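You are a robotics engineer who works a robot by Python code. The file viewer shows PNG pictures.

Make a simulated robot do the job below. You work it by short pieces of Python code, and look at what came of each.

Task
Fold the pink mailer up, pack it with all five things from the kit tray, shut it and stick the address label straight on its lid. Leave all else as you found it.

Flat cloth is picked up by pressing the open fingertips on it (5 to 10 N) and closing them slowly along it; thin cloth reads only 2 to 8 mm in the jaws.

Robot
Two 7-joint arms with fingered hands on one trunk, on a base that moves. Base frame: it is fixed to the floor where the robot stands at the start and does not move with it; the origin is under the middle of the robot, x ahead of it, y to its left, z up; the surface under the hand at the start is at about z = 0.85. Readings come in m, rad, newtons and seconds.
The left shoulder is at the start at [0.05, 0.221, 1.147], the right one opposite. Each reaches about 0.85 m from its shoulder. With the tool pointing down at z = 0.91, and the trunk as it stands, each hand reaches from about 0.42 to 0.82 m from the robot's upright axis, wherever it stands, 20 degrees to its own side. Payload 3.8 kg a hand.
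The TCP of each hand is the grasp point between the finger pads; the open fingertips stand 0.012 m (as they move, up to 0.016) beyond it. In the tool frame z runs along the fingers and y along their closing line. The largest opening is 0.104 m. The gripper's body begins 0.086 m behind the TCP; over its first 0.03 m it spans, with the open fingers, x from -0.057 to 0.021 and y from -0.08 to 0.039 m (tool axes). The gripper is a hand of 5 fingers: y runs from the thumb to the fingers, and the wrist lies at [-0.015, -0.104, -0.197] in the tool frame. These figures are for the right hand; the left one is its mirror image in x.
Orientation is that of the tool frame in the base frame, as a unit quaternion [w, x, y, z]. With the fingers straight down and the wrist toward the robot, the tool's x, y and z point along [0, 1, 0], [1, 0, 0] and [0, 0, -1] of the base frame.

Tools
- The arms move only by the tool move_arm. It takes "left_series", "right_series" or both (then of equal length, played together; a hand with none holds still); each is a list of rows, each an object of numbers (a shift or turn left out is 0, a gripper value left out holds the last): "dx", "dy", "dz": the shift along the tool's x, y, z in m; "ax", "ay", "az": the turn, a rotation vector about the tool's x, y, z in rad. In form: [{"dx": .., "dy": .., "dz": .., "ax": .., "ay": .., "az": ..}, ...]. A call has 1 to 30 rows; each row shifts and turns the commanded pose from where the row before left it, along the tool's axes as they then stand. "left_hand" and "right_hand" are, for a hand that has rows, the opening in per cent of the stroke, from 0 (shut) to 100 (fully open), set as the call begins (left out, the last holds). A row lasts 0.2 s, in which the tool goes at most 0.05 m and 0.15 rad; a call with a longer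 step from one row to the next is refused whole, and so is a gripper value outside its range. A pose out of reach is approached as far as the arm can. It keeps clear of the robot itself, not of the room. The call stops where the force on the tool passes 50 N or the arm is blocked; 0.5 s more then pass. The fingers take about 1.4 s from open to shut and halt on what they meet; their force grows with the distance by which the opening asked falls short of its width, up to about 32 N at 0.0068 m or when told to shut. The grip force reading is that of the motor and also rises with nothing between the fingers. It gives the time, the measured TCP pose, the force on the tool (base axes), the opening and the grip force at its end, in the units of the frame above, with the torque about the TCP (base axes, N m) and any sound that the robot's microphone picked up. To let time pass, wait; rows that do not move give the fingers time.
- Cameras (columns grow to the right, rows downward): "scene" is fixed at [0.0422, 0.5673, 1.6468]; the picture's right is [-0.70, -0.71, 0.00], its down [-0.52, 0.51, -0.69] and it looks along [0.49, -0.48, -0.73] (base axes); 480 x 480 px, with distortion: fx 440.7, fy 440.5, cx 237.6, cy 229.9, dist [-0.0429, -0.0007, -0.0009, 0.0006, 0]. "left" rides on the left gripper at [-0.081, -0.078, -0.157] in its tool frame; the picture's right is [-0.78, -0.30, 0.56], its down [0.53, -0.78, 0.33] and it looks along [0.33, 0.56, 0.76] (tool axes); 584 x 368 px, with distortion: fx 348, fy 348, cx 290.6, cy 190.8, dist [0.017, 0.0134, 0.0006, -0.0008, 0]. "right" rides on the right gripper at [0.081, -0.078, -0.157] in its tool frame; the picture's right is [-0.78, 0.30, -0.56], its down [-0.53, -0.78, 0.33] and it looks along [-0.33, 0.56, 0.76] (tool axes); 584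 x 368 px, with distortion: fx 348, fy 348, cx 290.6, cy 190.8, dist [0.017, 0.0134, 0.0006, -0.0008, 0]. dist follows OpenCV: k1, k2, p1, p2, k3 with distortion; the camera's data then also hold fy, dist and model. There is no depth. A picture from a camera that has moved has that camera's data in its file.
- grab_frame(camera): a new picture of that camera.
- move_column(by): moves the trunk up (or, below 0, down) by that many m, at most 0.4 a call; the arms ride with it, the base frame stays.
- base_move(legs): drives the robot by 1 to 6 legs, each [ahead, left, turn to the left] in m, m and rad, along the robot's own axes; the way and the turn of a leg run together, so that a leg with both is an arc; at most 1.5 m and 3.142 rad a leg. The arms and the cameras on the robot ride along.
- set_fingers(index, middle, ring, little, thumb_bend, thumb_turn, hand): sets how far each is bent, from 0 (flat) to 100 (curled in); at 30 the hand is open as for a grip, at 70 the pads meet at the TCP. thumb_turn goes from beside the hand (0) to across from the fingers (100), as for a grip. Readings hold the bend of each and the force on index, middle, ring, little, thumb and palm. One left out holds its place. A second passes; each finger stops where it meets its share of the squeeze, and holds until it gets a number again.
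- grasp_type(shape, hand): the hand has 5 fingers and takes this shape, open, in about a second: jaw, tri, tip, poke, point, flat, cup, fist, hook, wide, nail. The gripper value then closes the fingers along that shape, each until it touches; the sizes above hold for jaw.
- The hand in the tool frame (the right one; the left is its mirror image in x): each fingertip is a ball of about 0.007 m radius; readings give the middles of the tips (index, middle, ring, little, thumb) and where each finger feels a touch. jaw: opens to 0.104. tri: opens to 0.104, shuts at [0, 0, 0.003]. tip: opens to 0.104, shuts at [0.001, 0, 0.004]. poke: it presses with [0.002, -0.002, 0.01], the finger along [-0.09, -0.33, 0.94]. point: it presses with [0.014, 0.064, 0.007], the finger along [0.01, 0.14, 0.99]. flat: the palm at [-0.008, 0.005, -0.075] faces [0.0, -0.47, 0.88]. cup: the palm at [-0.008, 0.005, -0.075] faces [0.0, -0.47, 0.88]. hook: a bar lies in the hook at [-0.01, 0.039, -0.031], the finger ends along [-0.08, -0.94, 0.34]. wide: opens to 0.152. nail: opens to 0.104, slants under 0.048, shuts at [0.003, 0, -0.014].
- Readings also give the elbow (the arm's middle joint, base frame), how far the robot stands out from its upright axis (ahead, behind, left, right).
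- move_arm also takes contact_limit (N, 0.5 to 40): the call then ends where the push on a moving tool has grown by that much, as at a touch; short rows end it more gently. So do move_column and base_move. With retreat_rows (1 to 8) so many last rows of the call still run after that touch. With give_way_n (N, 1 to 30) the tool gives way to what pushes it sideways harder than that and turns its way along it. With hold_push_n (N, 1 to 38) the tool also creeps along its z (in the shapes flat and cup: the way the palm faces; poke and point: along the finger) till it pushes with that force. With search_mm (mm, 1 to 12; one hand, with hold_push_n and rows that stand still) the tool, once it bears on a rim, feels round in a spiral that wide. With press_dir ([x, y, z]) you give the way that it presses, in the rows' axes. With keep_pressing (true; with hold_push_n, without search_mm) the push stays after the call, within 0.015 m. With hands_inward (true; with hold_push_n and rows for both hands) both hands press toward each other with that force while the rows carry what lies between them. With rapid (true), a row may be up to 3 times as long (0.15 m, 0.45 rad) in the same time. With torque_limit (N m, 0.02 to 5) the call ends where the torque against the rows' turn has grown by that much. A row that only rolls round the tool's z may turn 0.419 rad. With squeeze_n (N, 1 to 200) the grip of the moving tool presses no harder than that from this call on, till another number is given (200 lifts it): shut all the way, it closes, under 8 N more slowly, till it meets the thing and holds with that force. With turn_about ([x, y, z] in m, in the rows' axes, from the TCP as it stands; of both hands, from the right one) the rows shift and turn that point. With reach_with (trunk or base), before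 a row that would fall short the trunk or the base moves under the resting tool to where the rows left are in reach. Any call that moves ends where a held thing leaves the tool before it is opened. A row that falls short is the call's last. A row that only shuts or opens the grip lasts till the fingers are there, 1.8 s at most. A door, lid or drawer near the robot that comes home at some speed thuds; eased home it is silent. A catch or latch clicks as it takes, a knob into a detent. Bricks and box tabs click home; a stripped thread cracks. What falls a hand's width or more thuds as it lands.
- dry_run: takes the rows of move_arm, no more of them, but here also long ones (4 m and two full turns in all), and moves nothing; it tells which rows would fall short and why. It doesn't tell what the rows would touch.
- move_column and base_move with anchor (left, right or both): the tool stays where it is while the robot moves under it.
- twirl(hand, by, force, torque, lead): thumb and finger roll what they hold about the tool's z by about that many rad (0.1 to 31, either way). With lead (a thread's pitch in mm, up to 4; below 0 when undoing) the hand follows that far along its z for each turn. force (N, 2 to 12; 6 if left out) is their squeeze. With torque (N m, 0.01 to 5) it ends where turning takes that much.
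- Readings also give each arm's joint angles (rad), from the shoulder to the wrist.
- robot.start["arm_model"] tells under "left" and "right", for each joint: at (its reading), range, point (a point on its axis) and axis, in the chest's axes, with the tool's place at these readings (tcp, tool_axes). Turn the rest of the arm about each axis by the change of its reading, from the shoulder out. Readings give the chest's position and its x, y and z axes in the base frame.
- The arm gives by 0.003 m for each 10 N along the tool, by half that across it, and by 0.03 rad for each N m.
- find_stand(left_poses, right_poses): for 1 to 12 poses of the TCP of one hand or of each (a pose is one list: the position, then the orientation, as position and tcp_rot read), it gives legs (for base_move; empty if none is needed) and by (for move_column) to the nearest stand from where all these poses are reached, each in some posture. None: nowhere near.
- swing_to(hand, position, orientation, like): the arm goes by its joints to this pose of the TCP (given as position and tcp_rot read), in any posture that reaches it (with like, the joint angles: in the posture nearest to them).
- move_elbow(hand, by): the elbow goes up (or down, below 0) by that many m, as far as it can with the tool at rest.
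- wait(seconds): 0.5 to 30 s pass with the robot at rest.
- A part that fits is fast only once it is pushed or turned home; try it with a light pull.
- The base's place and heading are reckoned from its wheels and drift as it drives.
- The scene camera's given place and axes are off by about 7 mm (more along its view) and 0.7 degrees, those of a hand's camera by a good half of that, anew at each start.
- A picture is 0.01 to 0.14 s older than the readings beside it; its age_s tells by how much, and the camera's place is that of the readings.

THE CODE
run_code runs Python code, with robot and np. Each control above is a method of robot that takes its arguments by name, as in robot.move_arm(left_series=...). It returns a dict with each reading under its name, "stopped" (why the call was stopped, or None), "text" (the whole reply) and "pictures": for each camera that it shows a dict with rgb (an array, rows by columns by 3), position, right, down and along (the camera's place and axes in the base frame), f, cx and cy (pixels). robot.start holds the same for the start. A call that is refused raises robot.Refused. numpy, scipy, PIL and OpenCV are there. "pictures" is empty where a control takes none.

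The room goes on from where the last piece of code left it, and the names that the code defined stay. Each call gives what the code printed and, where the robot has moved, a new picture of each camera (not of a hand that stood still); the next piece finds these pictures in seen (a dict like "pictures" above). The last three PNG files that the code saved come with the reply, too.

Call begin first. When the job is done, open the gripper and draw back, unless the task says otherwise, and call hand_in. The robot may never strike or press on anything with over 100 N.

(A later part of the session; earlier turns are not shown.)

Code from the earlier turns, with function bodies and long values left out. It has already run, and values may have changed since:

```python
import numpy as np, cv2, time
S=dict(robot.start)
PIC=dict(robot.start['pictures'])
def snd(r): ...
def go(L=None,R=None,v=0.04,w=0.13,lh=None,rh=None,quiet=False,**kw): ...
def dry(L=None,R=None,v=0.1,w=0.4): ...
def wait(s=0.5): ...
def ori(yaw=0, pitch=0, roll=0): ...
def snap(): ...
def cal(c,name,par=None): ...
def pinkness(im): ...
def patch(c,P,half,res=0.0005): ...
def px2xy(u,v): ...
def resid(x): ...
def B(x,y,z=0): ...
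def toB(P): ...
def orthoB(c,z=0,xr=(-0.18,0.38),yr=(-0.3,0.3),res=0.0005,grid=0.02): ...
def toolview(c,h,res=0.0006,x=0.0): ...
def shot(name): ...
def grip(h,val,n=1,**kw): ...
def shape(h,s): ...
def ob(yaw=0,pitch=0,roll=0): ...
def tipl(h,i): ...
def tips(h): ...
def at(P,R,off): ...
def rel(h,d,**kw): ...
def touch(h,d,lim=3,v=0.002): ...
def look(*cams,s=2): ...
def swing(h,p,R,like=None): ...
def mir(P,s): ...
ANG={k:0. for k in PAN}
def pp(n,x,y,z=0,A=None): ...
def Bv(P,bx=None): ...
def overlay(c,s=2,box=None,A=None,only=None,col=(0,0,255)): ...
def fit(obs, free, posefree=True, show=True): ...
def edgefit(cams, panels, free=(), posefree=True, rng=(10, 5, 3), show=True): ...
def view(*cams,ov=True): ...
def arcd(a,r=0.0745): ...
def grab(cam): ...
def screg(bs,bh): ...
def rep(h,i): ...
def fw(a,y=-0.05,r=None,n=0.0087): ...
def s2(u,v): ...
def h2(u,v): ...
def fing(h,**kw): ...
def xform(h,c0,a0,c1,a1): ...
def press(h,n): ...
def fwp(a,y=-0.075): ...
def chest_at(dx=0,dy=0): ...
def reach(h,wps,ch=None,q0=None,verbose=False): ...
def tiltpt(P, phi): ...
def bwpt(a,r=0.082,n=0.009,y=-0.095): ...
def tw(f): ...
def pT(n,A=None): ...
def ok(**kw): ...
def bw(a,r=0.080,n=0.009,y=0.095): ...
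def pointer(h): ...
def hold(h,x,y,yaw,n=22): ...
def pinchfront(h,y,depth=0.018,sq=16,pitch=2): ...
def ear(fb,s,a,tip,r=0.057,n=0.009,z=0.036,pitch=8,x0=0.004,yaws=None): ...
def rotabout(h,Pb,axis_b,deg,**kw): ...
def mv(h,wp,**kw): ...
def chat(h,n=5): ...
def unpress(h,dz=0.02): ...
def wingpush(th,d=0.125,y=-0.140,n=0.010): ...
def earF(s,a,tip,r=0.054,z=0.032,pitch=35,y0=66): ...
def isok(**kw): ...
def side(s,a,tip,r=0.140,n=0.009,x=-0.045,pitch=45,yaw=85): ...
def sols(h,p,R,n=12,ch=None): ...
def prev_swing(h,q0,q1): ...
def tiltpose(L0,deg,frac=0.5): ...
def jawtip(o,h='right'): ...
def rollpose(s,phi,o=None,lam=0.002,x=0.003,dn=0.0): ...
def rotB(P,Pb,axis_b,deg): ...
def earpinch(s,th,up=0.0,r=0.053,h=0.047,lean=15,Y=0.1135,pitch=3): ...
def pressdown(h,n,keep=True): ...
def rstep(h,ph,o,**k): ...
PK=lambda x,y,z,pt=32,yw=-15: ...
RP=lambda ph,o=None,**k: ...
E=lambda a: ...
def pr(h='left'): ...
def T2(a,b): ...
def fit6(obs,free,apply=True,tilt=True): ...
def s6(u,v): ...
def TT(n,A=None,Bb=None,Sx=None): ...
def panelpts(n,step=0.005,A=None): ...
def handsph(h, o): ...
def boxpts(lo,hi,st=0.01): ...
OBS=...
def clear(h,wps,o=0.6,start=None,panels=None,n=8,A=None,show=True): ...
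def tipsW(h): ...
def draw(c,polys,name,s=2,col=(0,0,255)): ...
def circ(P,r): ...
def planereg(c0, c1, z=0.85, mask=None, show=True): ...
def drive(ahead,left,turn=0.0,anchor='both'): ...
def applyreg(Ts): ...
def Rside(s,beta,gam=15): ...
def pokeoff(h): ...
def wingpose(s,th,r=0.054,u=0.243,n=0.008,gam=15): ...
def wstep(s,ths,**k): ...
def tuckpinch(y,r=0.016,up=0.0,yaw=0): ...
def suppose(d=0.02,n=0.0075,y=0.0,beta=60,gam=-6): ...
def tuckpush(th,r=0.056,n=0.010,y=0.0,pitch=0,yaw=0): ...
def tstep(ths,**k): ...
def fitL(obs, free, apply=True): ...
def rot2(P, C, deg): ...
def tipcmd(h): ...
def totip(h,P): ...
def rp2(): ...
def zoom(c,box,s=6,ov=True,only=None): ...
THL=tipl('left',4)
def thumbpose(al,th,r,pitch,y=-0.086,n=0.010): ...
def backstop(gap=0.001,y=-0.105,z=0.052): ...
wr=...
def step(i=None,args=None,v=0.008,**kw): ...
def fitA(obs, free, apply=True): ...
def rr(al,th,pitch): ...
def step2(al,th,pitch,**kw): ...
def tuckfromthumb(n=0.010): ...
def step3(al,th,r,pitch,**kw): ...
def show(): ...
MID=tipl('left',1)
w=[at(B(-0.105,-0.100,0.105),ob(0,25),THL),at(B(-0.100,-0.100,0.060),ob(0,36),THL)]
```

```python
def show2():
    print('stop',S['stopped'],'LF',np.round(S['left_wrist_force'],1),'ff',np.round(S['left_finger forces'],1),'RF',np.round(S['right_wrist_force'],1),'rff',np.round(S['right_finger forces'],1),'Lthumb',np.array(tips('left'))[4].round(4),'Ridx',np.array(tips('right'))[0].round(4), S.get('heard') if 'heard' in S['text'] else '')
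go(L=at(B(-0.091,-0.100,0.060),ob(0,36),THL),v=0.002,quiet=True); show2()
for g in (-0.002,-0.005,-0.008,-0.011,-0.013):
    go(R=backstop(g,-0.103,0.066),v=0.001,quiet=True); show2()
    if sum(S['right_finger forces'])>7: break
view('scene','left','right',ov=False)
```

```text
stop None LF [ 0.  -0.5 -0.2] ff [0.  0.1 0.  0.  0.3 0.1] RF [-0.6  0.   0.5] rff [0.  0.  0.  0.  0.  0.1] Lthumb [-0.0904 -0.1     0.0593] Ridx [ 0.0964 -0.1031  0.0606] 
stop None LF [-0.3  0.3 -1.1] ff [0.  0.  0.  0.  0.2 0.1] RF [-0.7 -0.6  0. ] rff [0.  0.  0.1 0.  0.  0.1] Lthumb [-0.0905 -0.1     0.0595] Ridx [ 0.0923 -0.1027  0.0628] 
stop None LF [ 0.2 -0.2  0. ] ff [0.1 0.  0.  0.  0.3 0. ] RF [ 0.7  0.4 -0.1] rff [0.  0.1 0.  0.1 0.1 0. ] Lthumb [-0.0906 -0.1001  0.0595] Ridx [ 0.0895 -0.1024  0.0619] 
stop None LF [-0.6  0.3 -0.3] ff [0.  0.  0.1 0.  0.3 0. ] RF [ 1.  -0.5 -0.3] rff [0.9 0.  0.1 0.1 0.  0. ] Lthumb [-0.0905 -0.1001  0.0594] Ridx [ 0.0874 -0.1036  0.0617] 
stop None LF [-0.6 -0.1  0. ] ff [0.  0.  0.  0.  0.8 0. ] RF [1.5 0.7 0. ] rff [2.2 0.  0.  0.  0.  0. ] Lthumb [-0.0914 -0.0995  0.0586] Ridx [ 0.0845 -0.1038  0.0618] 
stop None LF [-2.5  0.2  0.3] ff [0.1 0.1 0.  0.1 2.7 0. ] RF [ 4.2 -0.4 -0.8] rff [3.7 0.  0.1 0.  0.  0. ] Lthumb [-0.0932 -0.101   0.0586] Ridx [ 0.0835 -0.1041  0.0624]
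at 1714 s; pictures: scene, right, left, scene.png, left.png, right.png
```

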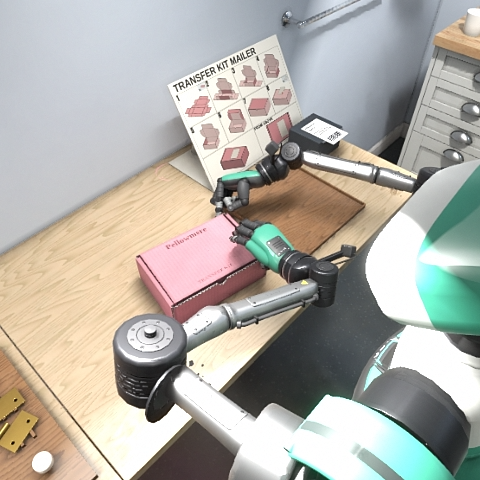

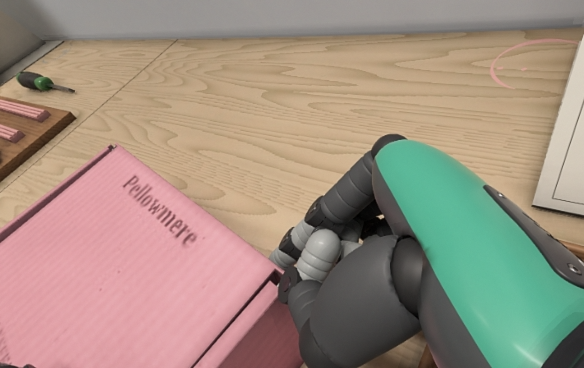

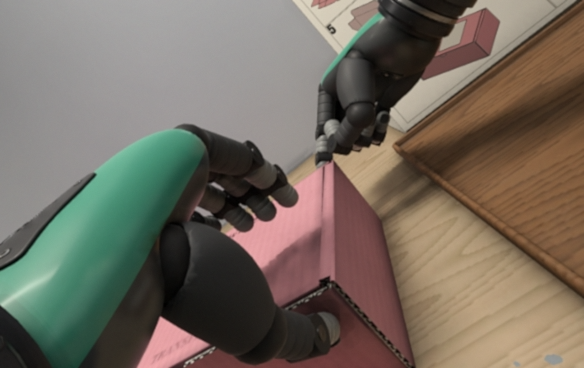

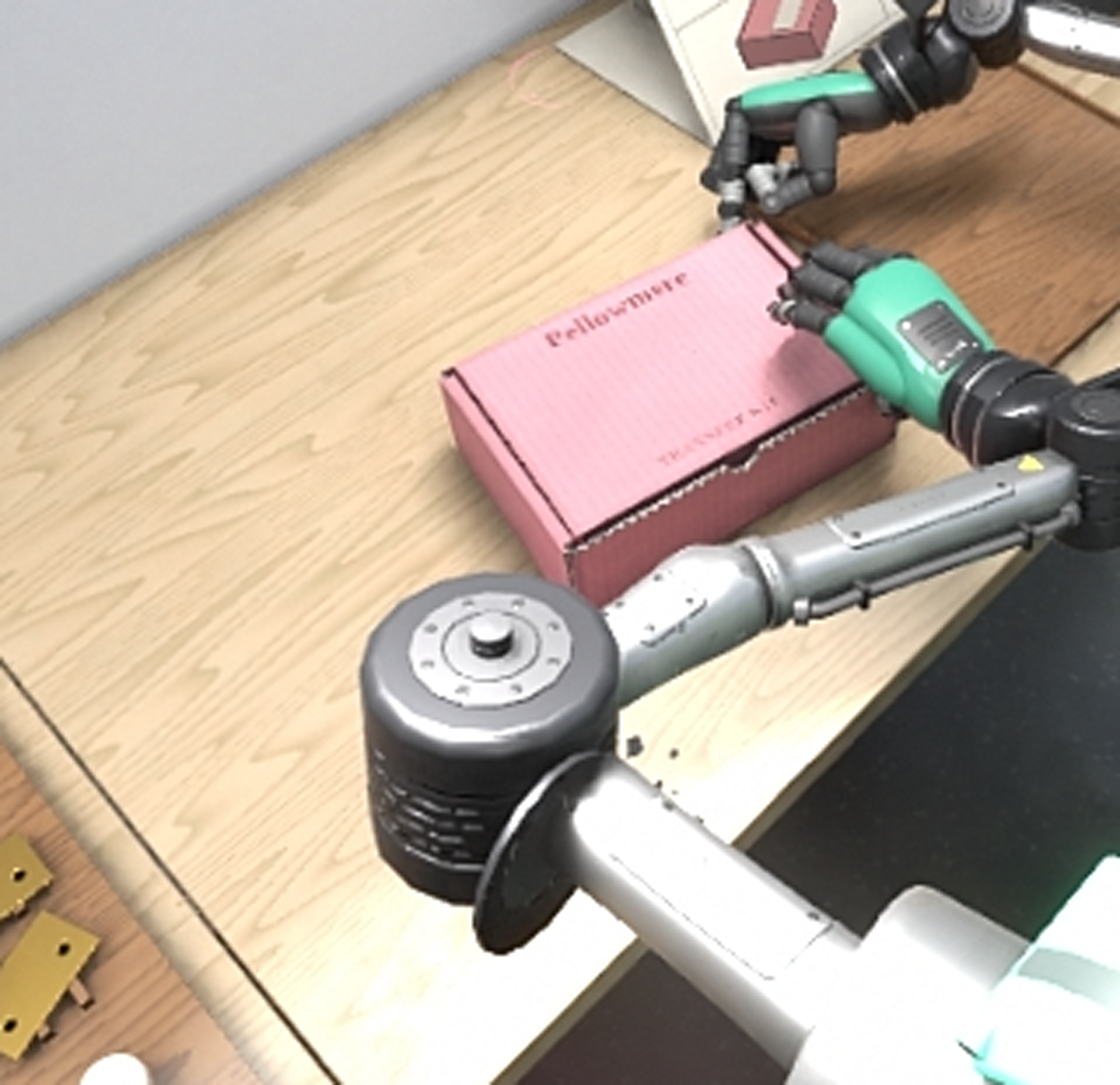

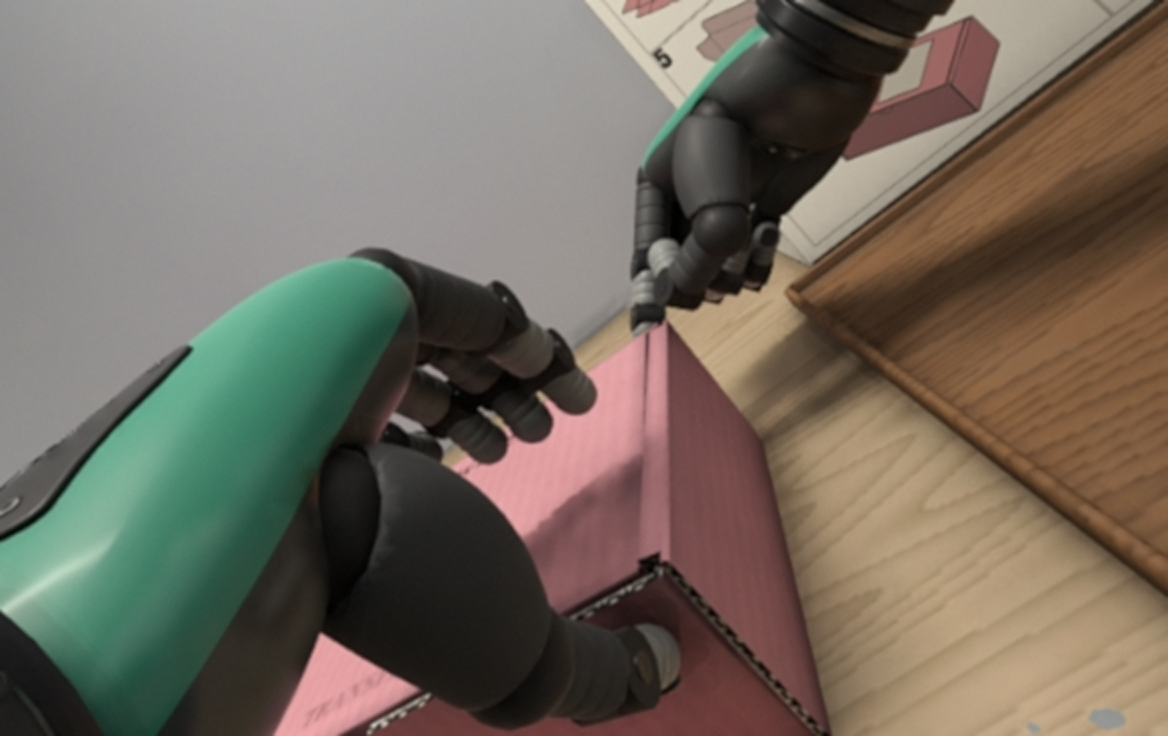

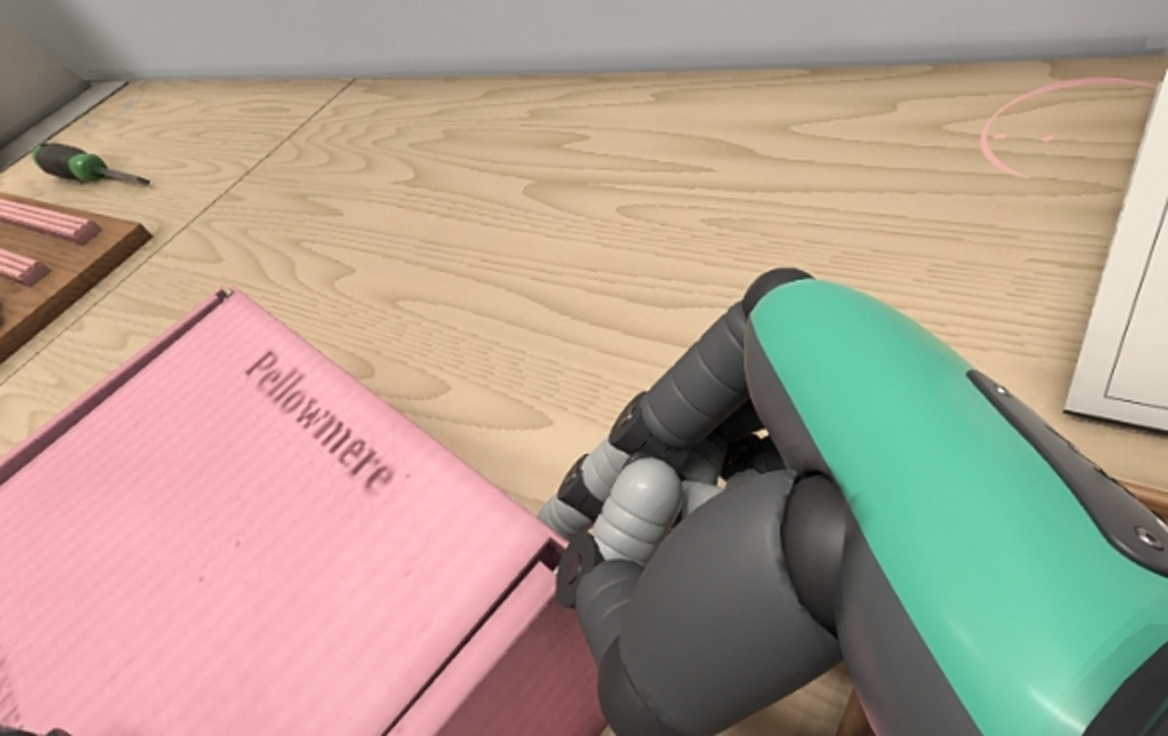

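```python
for g in (-0.015,-0.017,-0.019,-0.021):
    go(R=backstop(g,-0.103,0.066),v=0.001,quiet=True); show2()
    if sum(S['right_finger forces'])>8: break
view('scene',ov=False)
import shutil; shutil.copy('scene.png','sq.png')
wait(1)
for g in (-0.014,-0.010,-0.005,0.006):
    go(R=backstop(g,-0.103,0.066),v=0.002,quiet=True); show2()
go(L=at(B(-0.108,-0.100,0.060),ob(0,36),THL),v=0.004,quiet=True); show2()
view('scene','right',ov=False)
```

```text
stop None LF [-2.5  0.8 -1.3] ff [0.  0.1 0.  0.  3.  0. ] RF [ 3.5 -1.1  0.2] rff [4.  0.  0.  0.  0.1 0.1] Lthumb [-0.0918 -0.1014  0.0576] Ridx [ 0.0811 -0.103   0.0632] 
  >> heard: click, click
stop None LF [-2.4  0.1 -1.1] ff [0.  0.  0.  0.1 3.1 0. ] RF [ 4.2 -0.3  0.3] rff [3.6 0.  0.  0.1 0.  0. ] Lthumb [-0.0906 -0.1007  0.0572] Ridx [ 0.0782 -0.1026  0.0617] click, click
stop None LF [-3.8  1.9 -1.5] ff [0.1 0.  0.1 0.  3.3 0. ] RF [ 4.4  0.7 -0.9] rff [3.5 0.1 0.1 0.  0.  0. ] Lthumb [-0.0906 -0.1007  0.0572] Ridx [ 0.0764 -0.1031  0.0643] 
stop None LF [-3.7  1.  -0.1] ff [0.  0.1 0.1 0.1 4.4 0. ] RF [ 4.2 -1.3 -1.6] rff [4.3 0.1 0.  0.  0.1 0.1] Lthumb [-0.0925 -0.1014  0.0564] Ridx [ 0.074  -0.1026  0.0637] 
stop None LF [-2.1 -0.4 -1.1] ff [0.1 0.1 0.1 0.  1.7 0.1] RF [ 0.7  0.7 -0.5] rff [1.8 0.  0.  0.1 0.1 0. ] Lthumb [-0.0881 -0.1018  0.0598] Ridx [ 0.0804 -0.1041  0.0653] 
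stop None LF [-0.3  0.3  1.3] ff [0.  0.  0.1 0.  0.7 0. ] RF [ 0.6 -0.1 -0.9] rff [0.  0.  0.  0.  0.1 0. ] Lthumb [-0.0886 -0.1006  0.0595] Ridx [ 0.0818 -0.1049  0.0638] 
stop None LF [-0.5  0.1  0.1] ff [0.  0.  0.  0.1 0.1 0. ] RF [-0.2  0.5  0.4] rff [0.  0.  0.1 0.  0.  0. ] Lthumb [-0.0896 -0.099   0.0573] Ridx [ 0.0892 -0.1033  0.0624] 
stop None LF [-1.1 -0.8  0.1] ff [0.1 0.  0.  0.1 0.1 0. ] RF [-0.7 -0.4  0.3] rff [0.1 0.  0.1 0.1 0.1 0. ] Lthumb [-0.0892 -0.1011  0.0583] Ridx [ 0.099  -0.1027  0.0613] 
stop None LF [ 0.7 -0.1 -0.7] ff [0.1 0.  0.  0.1 0.1 0. ] RF [-0.2 -0.4 -0.6] rff [0.  0.1 0.  0.  0.  0.1] Lthumb [-0.1068 -0.1022  0.0588] Ridx [ 0.0996 -0.1027  0.0615]
at 1725 s; pictures: scene, right, left, sq.png, scene.png, right.png
```

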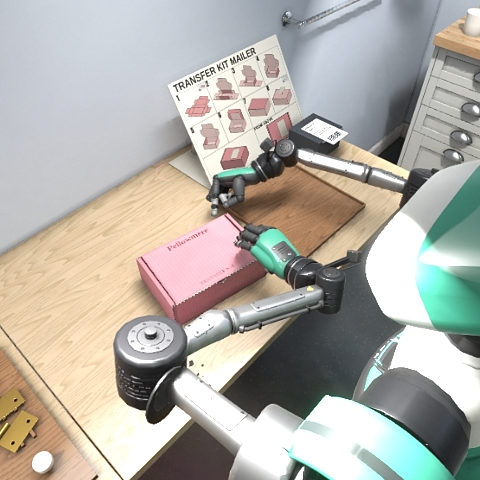

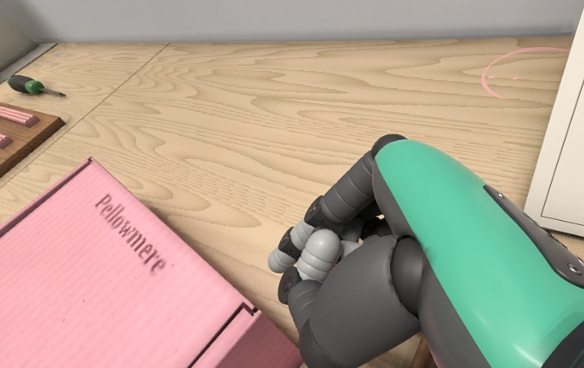

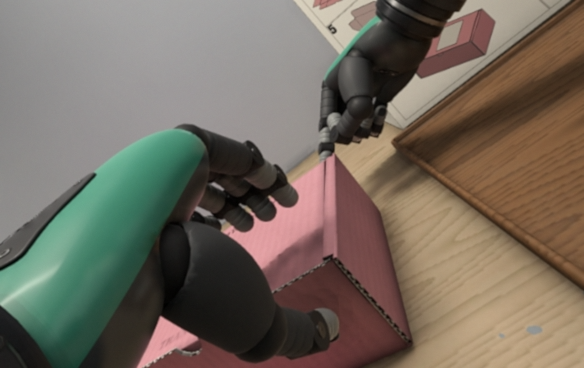

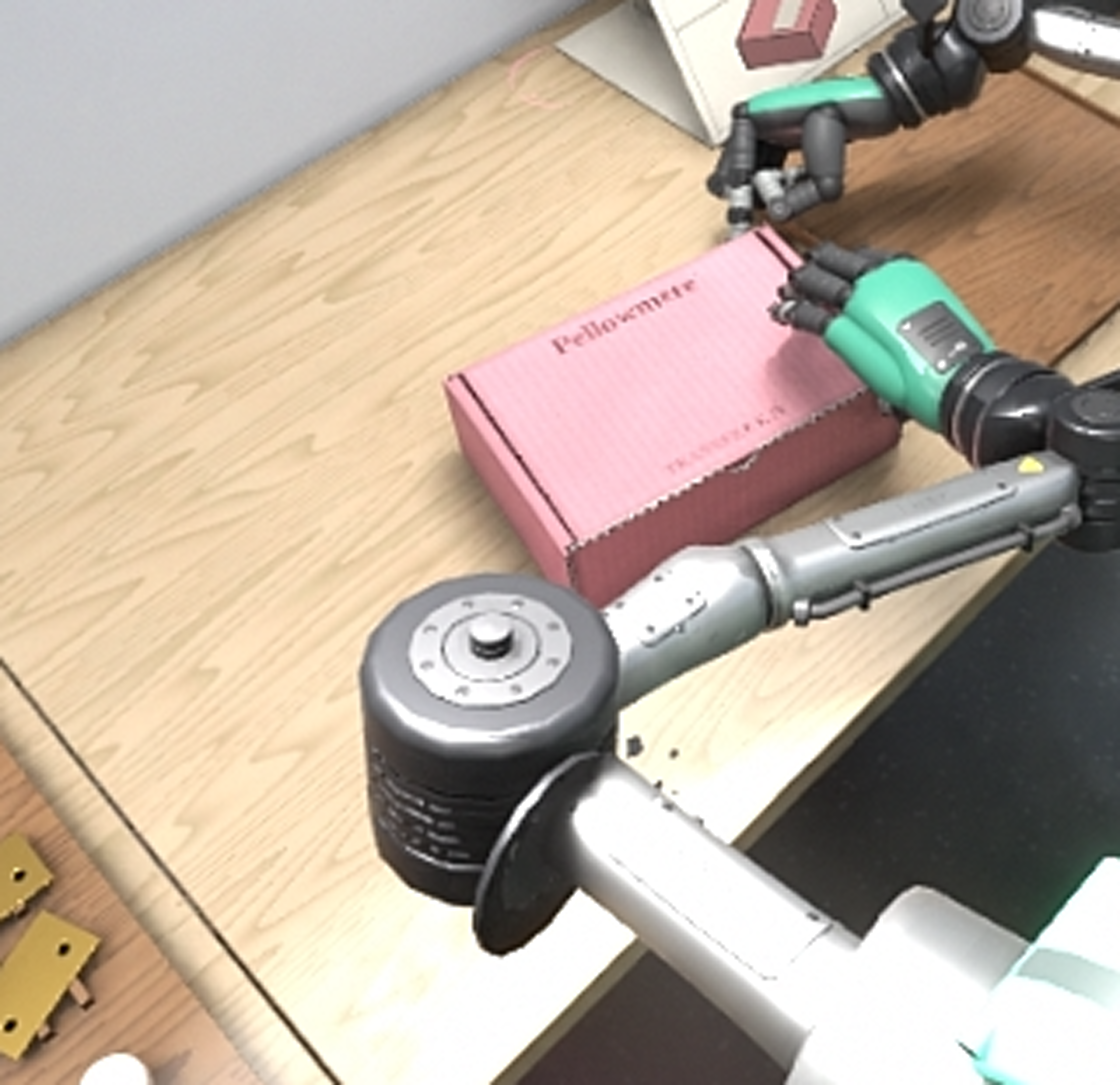

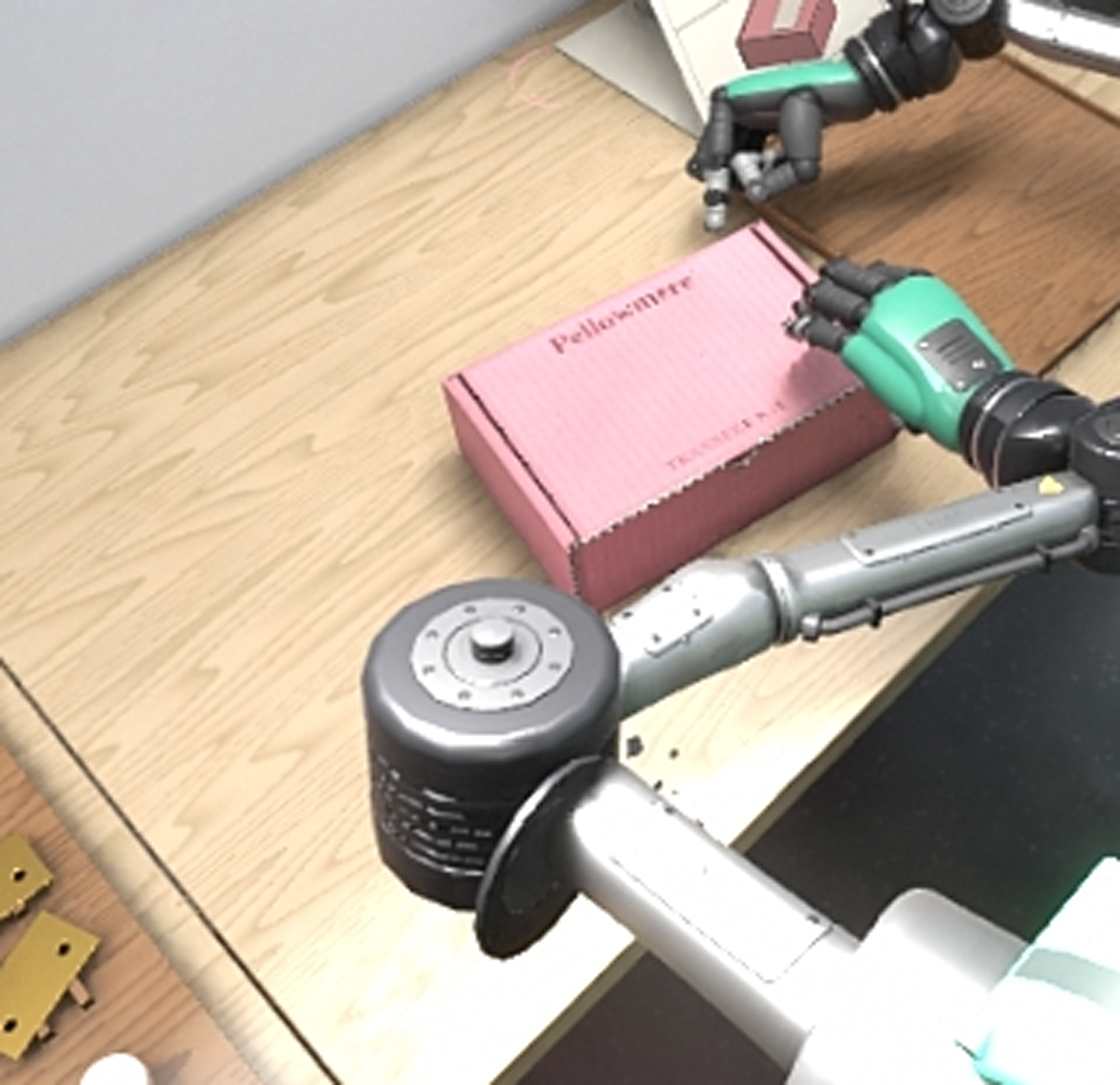

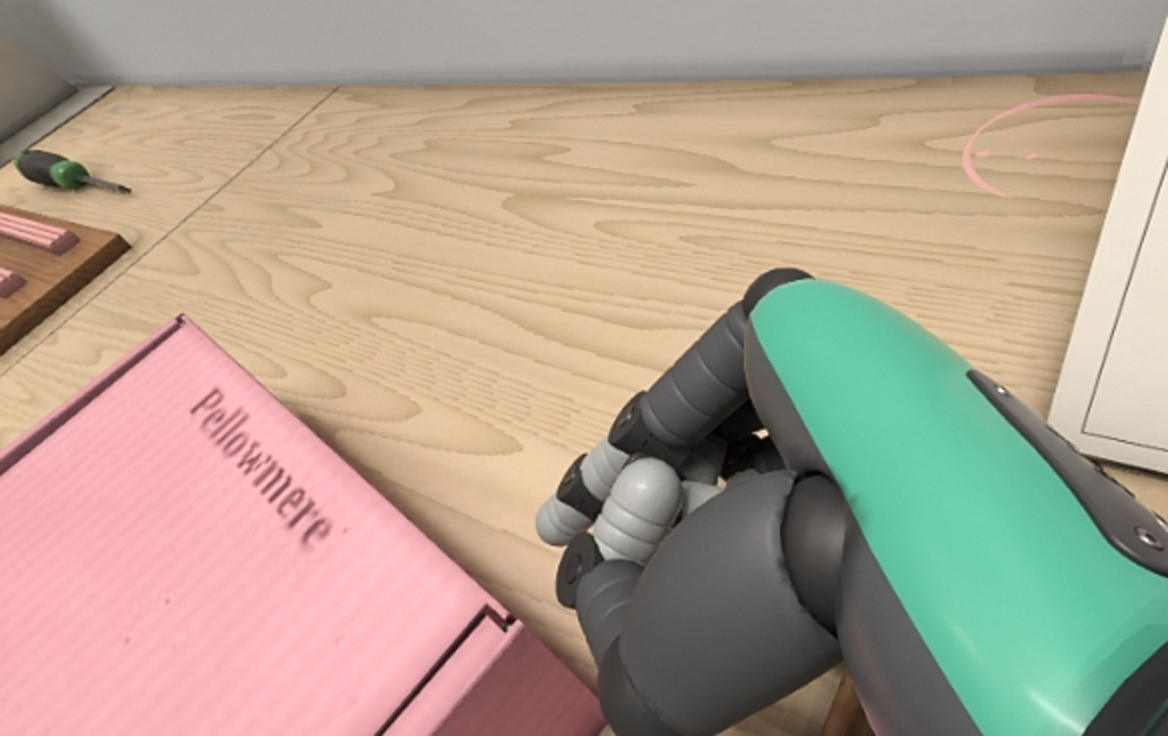

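```python
ANG['back']=90; ANG['front']=90; ANG['lid']=90; ANG['tuck']=90
wl2=[at(B(-0.12,-0.09,0.13),ob(0,25),THL),(B(-0.08,0.10,0.22),ob(-45,0))]
wr2=[backstop(0.02,-0.13,0.085),(B(0.05,-0.19,0.15),wr[1][1]),(B(-0.04,-0.18,0.19),wr[0][1])]
print(isok(L=wl2),isok(R=wr2)); clear('right',wr2,0.0); clear('left',wl2,0.6)
go(L=wl2,v=0.03); go(R=wr2,v=0.03)
view('scene','left','right')
```

```text
ok ok
  leg 0 clear 7 mm ('sR', 'thumb', np.float64(0.125))
  leg 1 clear 25 mm ('sR', 'thumb', np.float64(0.125))
  leg 2 clear 95 mm ('sR', 'fing', np.float64(0.125))
  leg 0 clear 23 mm ('front', 'thumb', np.float64(0.125))
  leg 1 clear 69 mm ('front', 'thumb', np.float64(0.125))
 err [ 2.1 -2.5 -0.8] 0.5 deg | L p [0.481  0.2963 1.0731] z [ 0.01 -0.   -1.  ] y [ 0.6  -0.8   0.01] F [-1.3, -0.6, -0.2] gap 0.0643 ff [0.2, 0.0, 0.0, 0.1, 0.1, 0.0]
 err [-1.6 -0.4 -1.3] 0.4 deg | R p [0.4779 0.0156 1.0426] z [ 0.06  0.06 -1.  ] y [0.7  0.71 0.08] F [-0.8, -0.2, 0.5] gap 0.0 ff [0.1, 0.0, 0.1, 0.0, 0.0, 0.1]
at 1731 s; pictures: scene, right, left, scene.png, left.png, right.png
```

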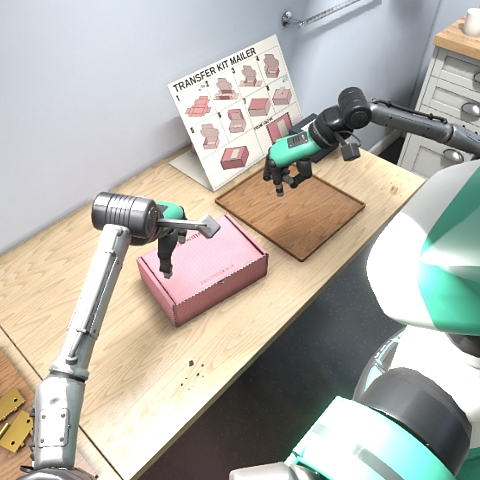

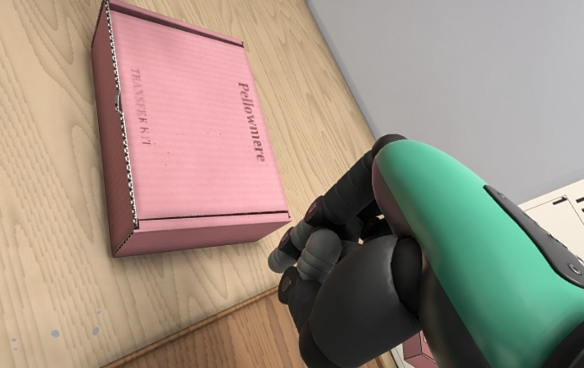

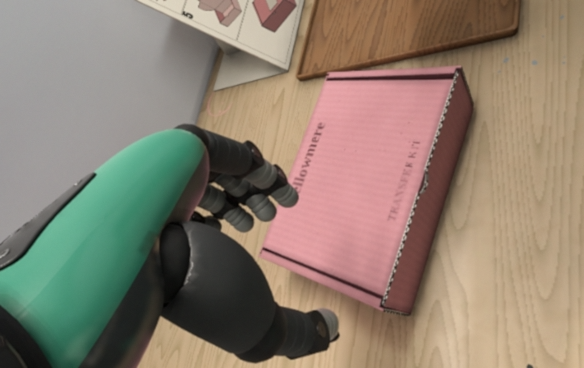

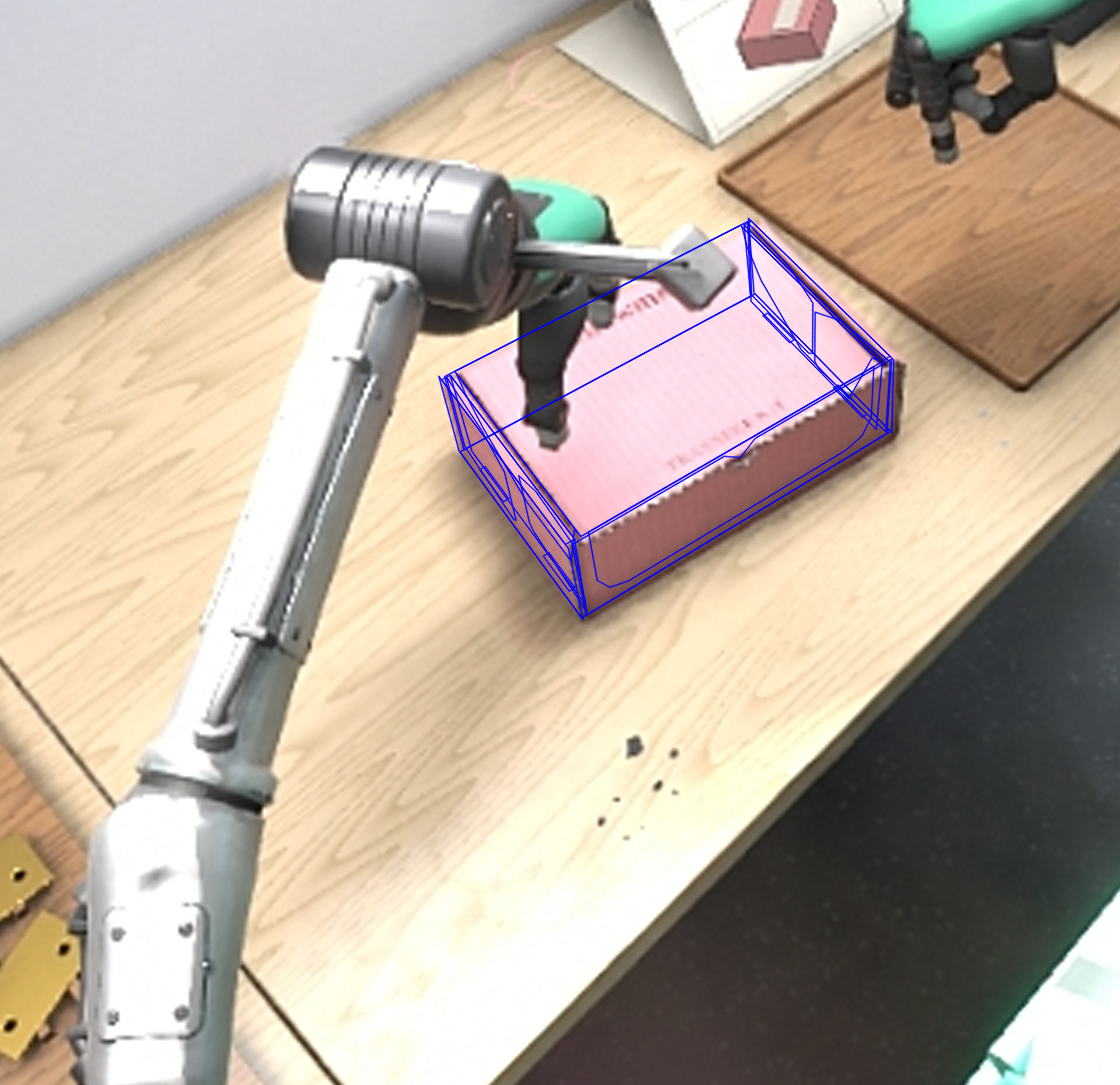

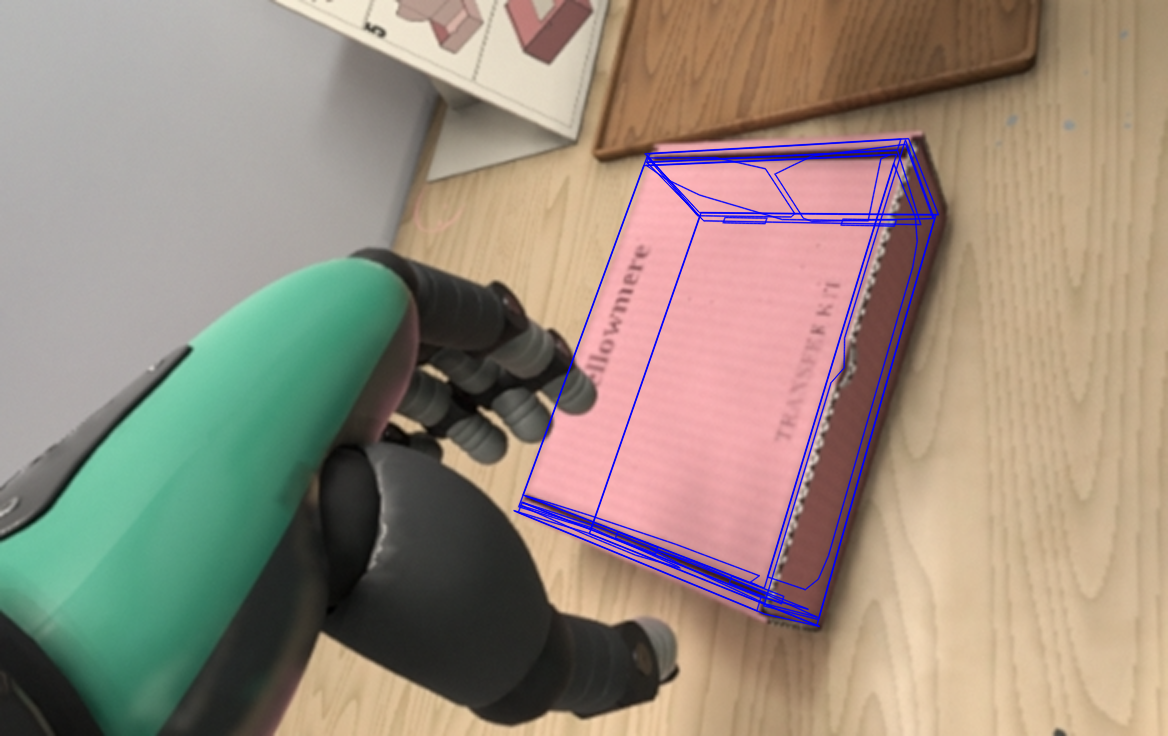

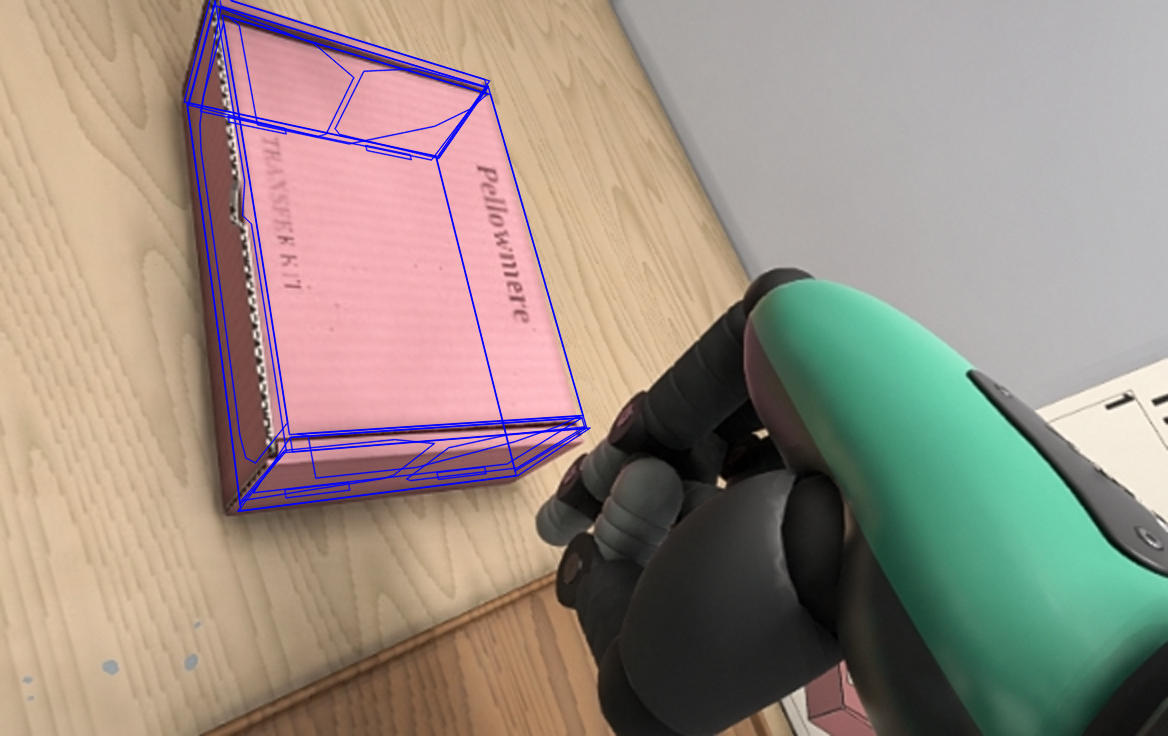

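```python
sc=PIC['scene']; lc=PIC['left']; rc=PIC['right']
print(ori(0,0).round(2), ori(-45,0).round(2))
cands=[(np.array([0.46,-0.27,1.07]),ori(-55,0)),(np.array([0.47,-0.25,1.07]),ori(-50,10))]
for c in cands: print(isok(R=[(np.array([0.46,-0.1,1.07]),ori(-10,0)),c]))
print(OBS.keys(), {k:(v.min(0).round(3),v.max(0).round(3)) for k,v in OBS.items()})
```

```text
[[ 0.  1.  0.]
 [ 1.  0.  0.]
 [ 0.  0. -1.]] [[ 0.71  0.71  0.  ]
 [ 0.71 -0.71  0.  ]
 [ 0.    0.   -1.  ]]
ok
ok
dict_keys(['disp', 'card']) {'disp': (array([ 0.6 , -0.43,  0.85]), array([ 0.73, -0.3 ,  0.93])), 'card': (array([ 0.728, -0.43 ,  0.85 ]), array([ 0.83, -0.02,  1.13]))}
at 1731 s; pictures: scene
```

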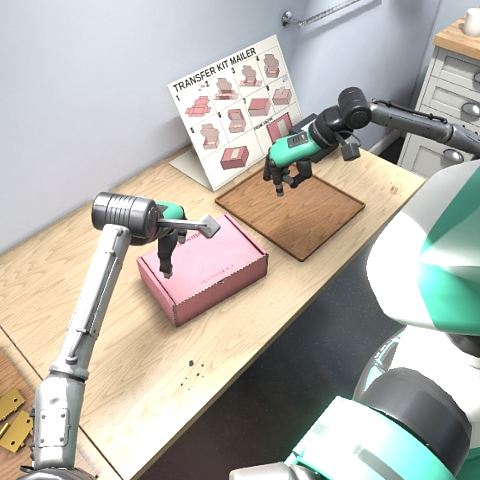

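```python
go(R=[(np.array([0.46,-0.1,1.07]),ori(-10,0)),cands[0]],v=0.04)
view('right',ov=False); V1=PIC['right']; 
view('scene',ov=False); VS=PIC['scene']
from PIL import Image
im=Image.fromarray(VS['rgb'][95:175,280:370]).resize((1080,960),Image.BICUBIC); im.save('scene.png')
```

```text
err [-1.9  0.7 -0.9] 0.4 deg | R p [ 0.4581 -0.2693  1.0691] z [-0. -0. -1.] y [ 0.57 -0.82  0.  ] F [-0.8, 0.2, 0.0] gap 0.0 ff [0.0, 0.1, 0.1, 0.0, 0.0, 0.0]
at 1734 s; pictures: scene, right, right.png, scene.png
```

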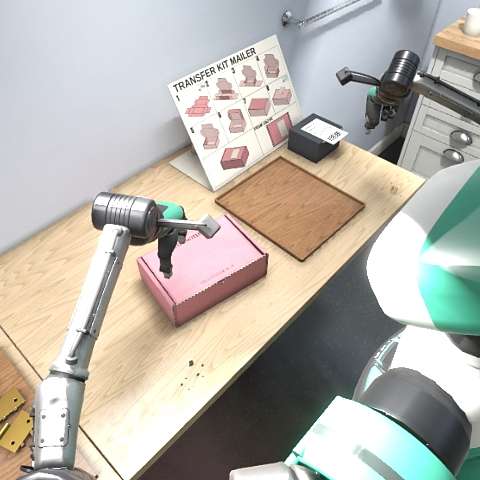

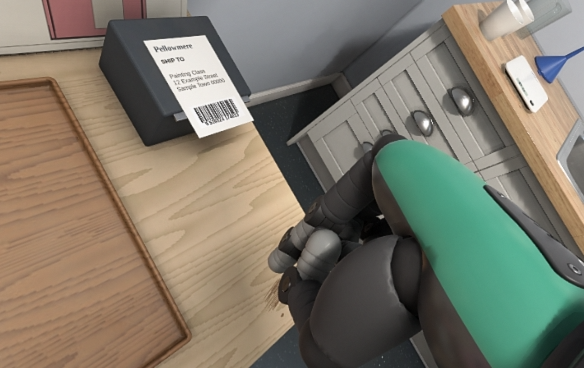

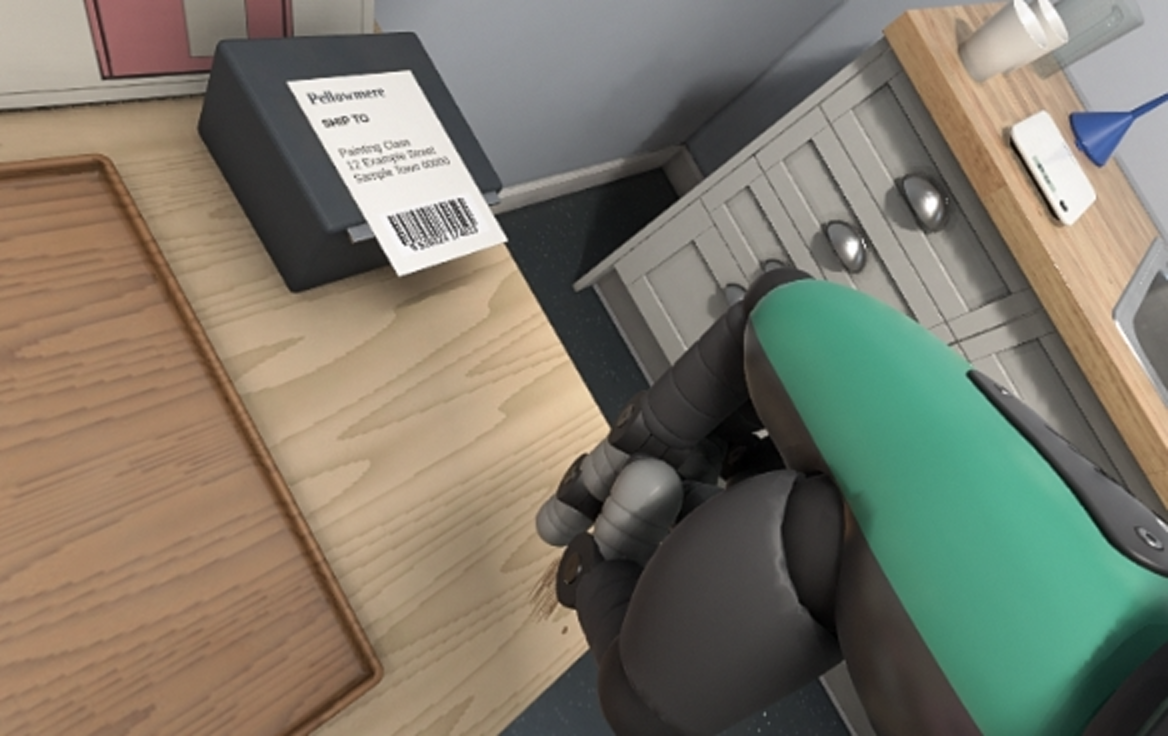

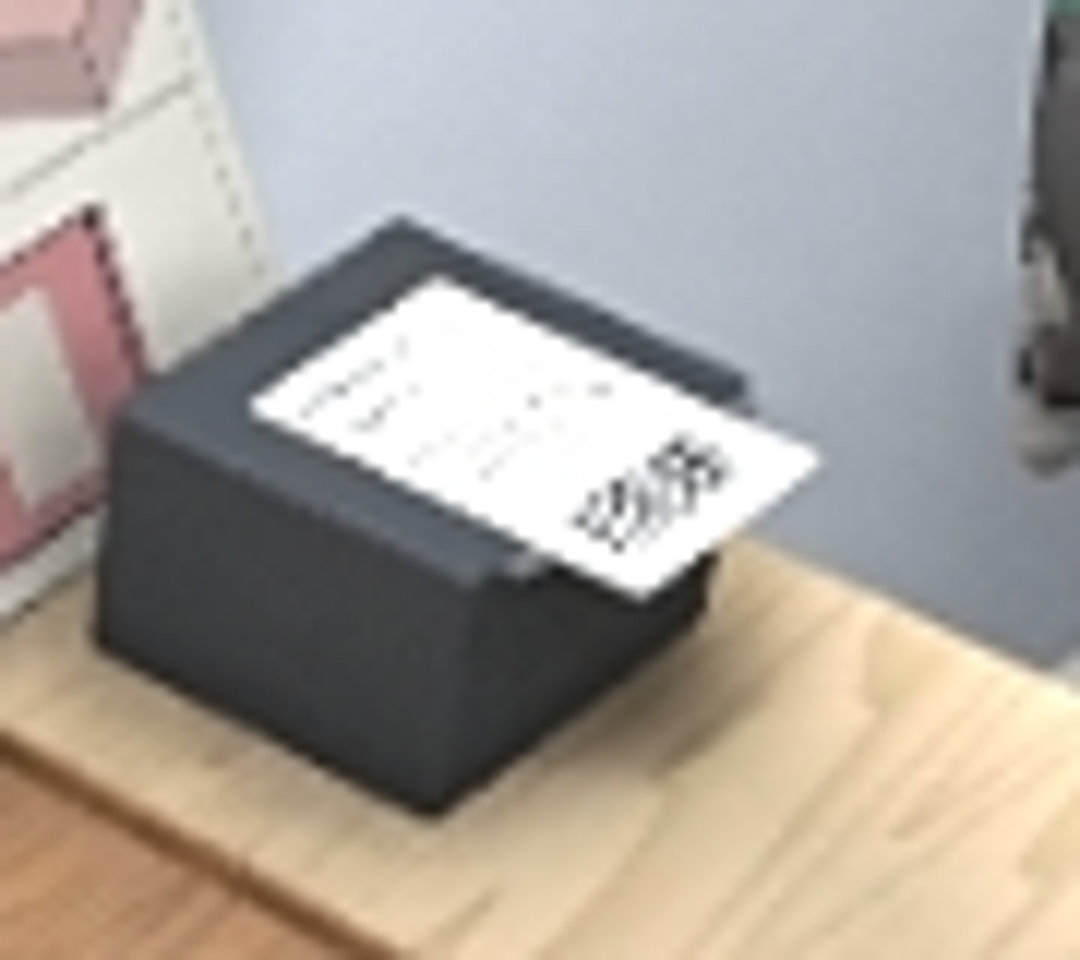

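```python
c2=(np.array([0.50,-0.30,1.00]),ori(-50,-5))
for c in [c2,(np.array([0.44,-0.36,0.99]),ori(-35,10)),(np.array([0.45,-0.34,0.97]),ori(-35,15))]:
    print(isok(R=[c]))
c2=(np.array([0.44,-0.36,0.99]),ori(-35,10))
go(R=c2,v=0.03)
view('right',ov=False); V2=PIC['right']
```

```text
ok
ok
ok
 err [-1.8 -0.6 -2.3] 0.6 deg | R p [ 0.4382 -0.3606  0.9877] z [ 0.13 -0.1  -0.99] y [ 0.81 -0.57  0.17] F [0.3, 0.5, 0.7] gap 0.0 ff [0.1, 0.0, 0.0, 0.1, 0.0, 0.0]
at 1736 s; pictures: scene, right, right.png
```

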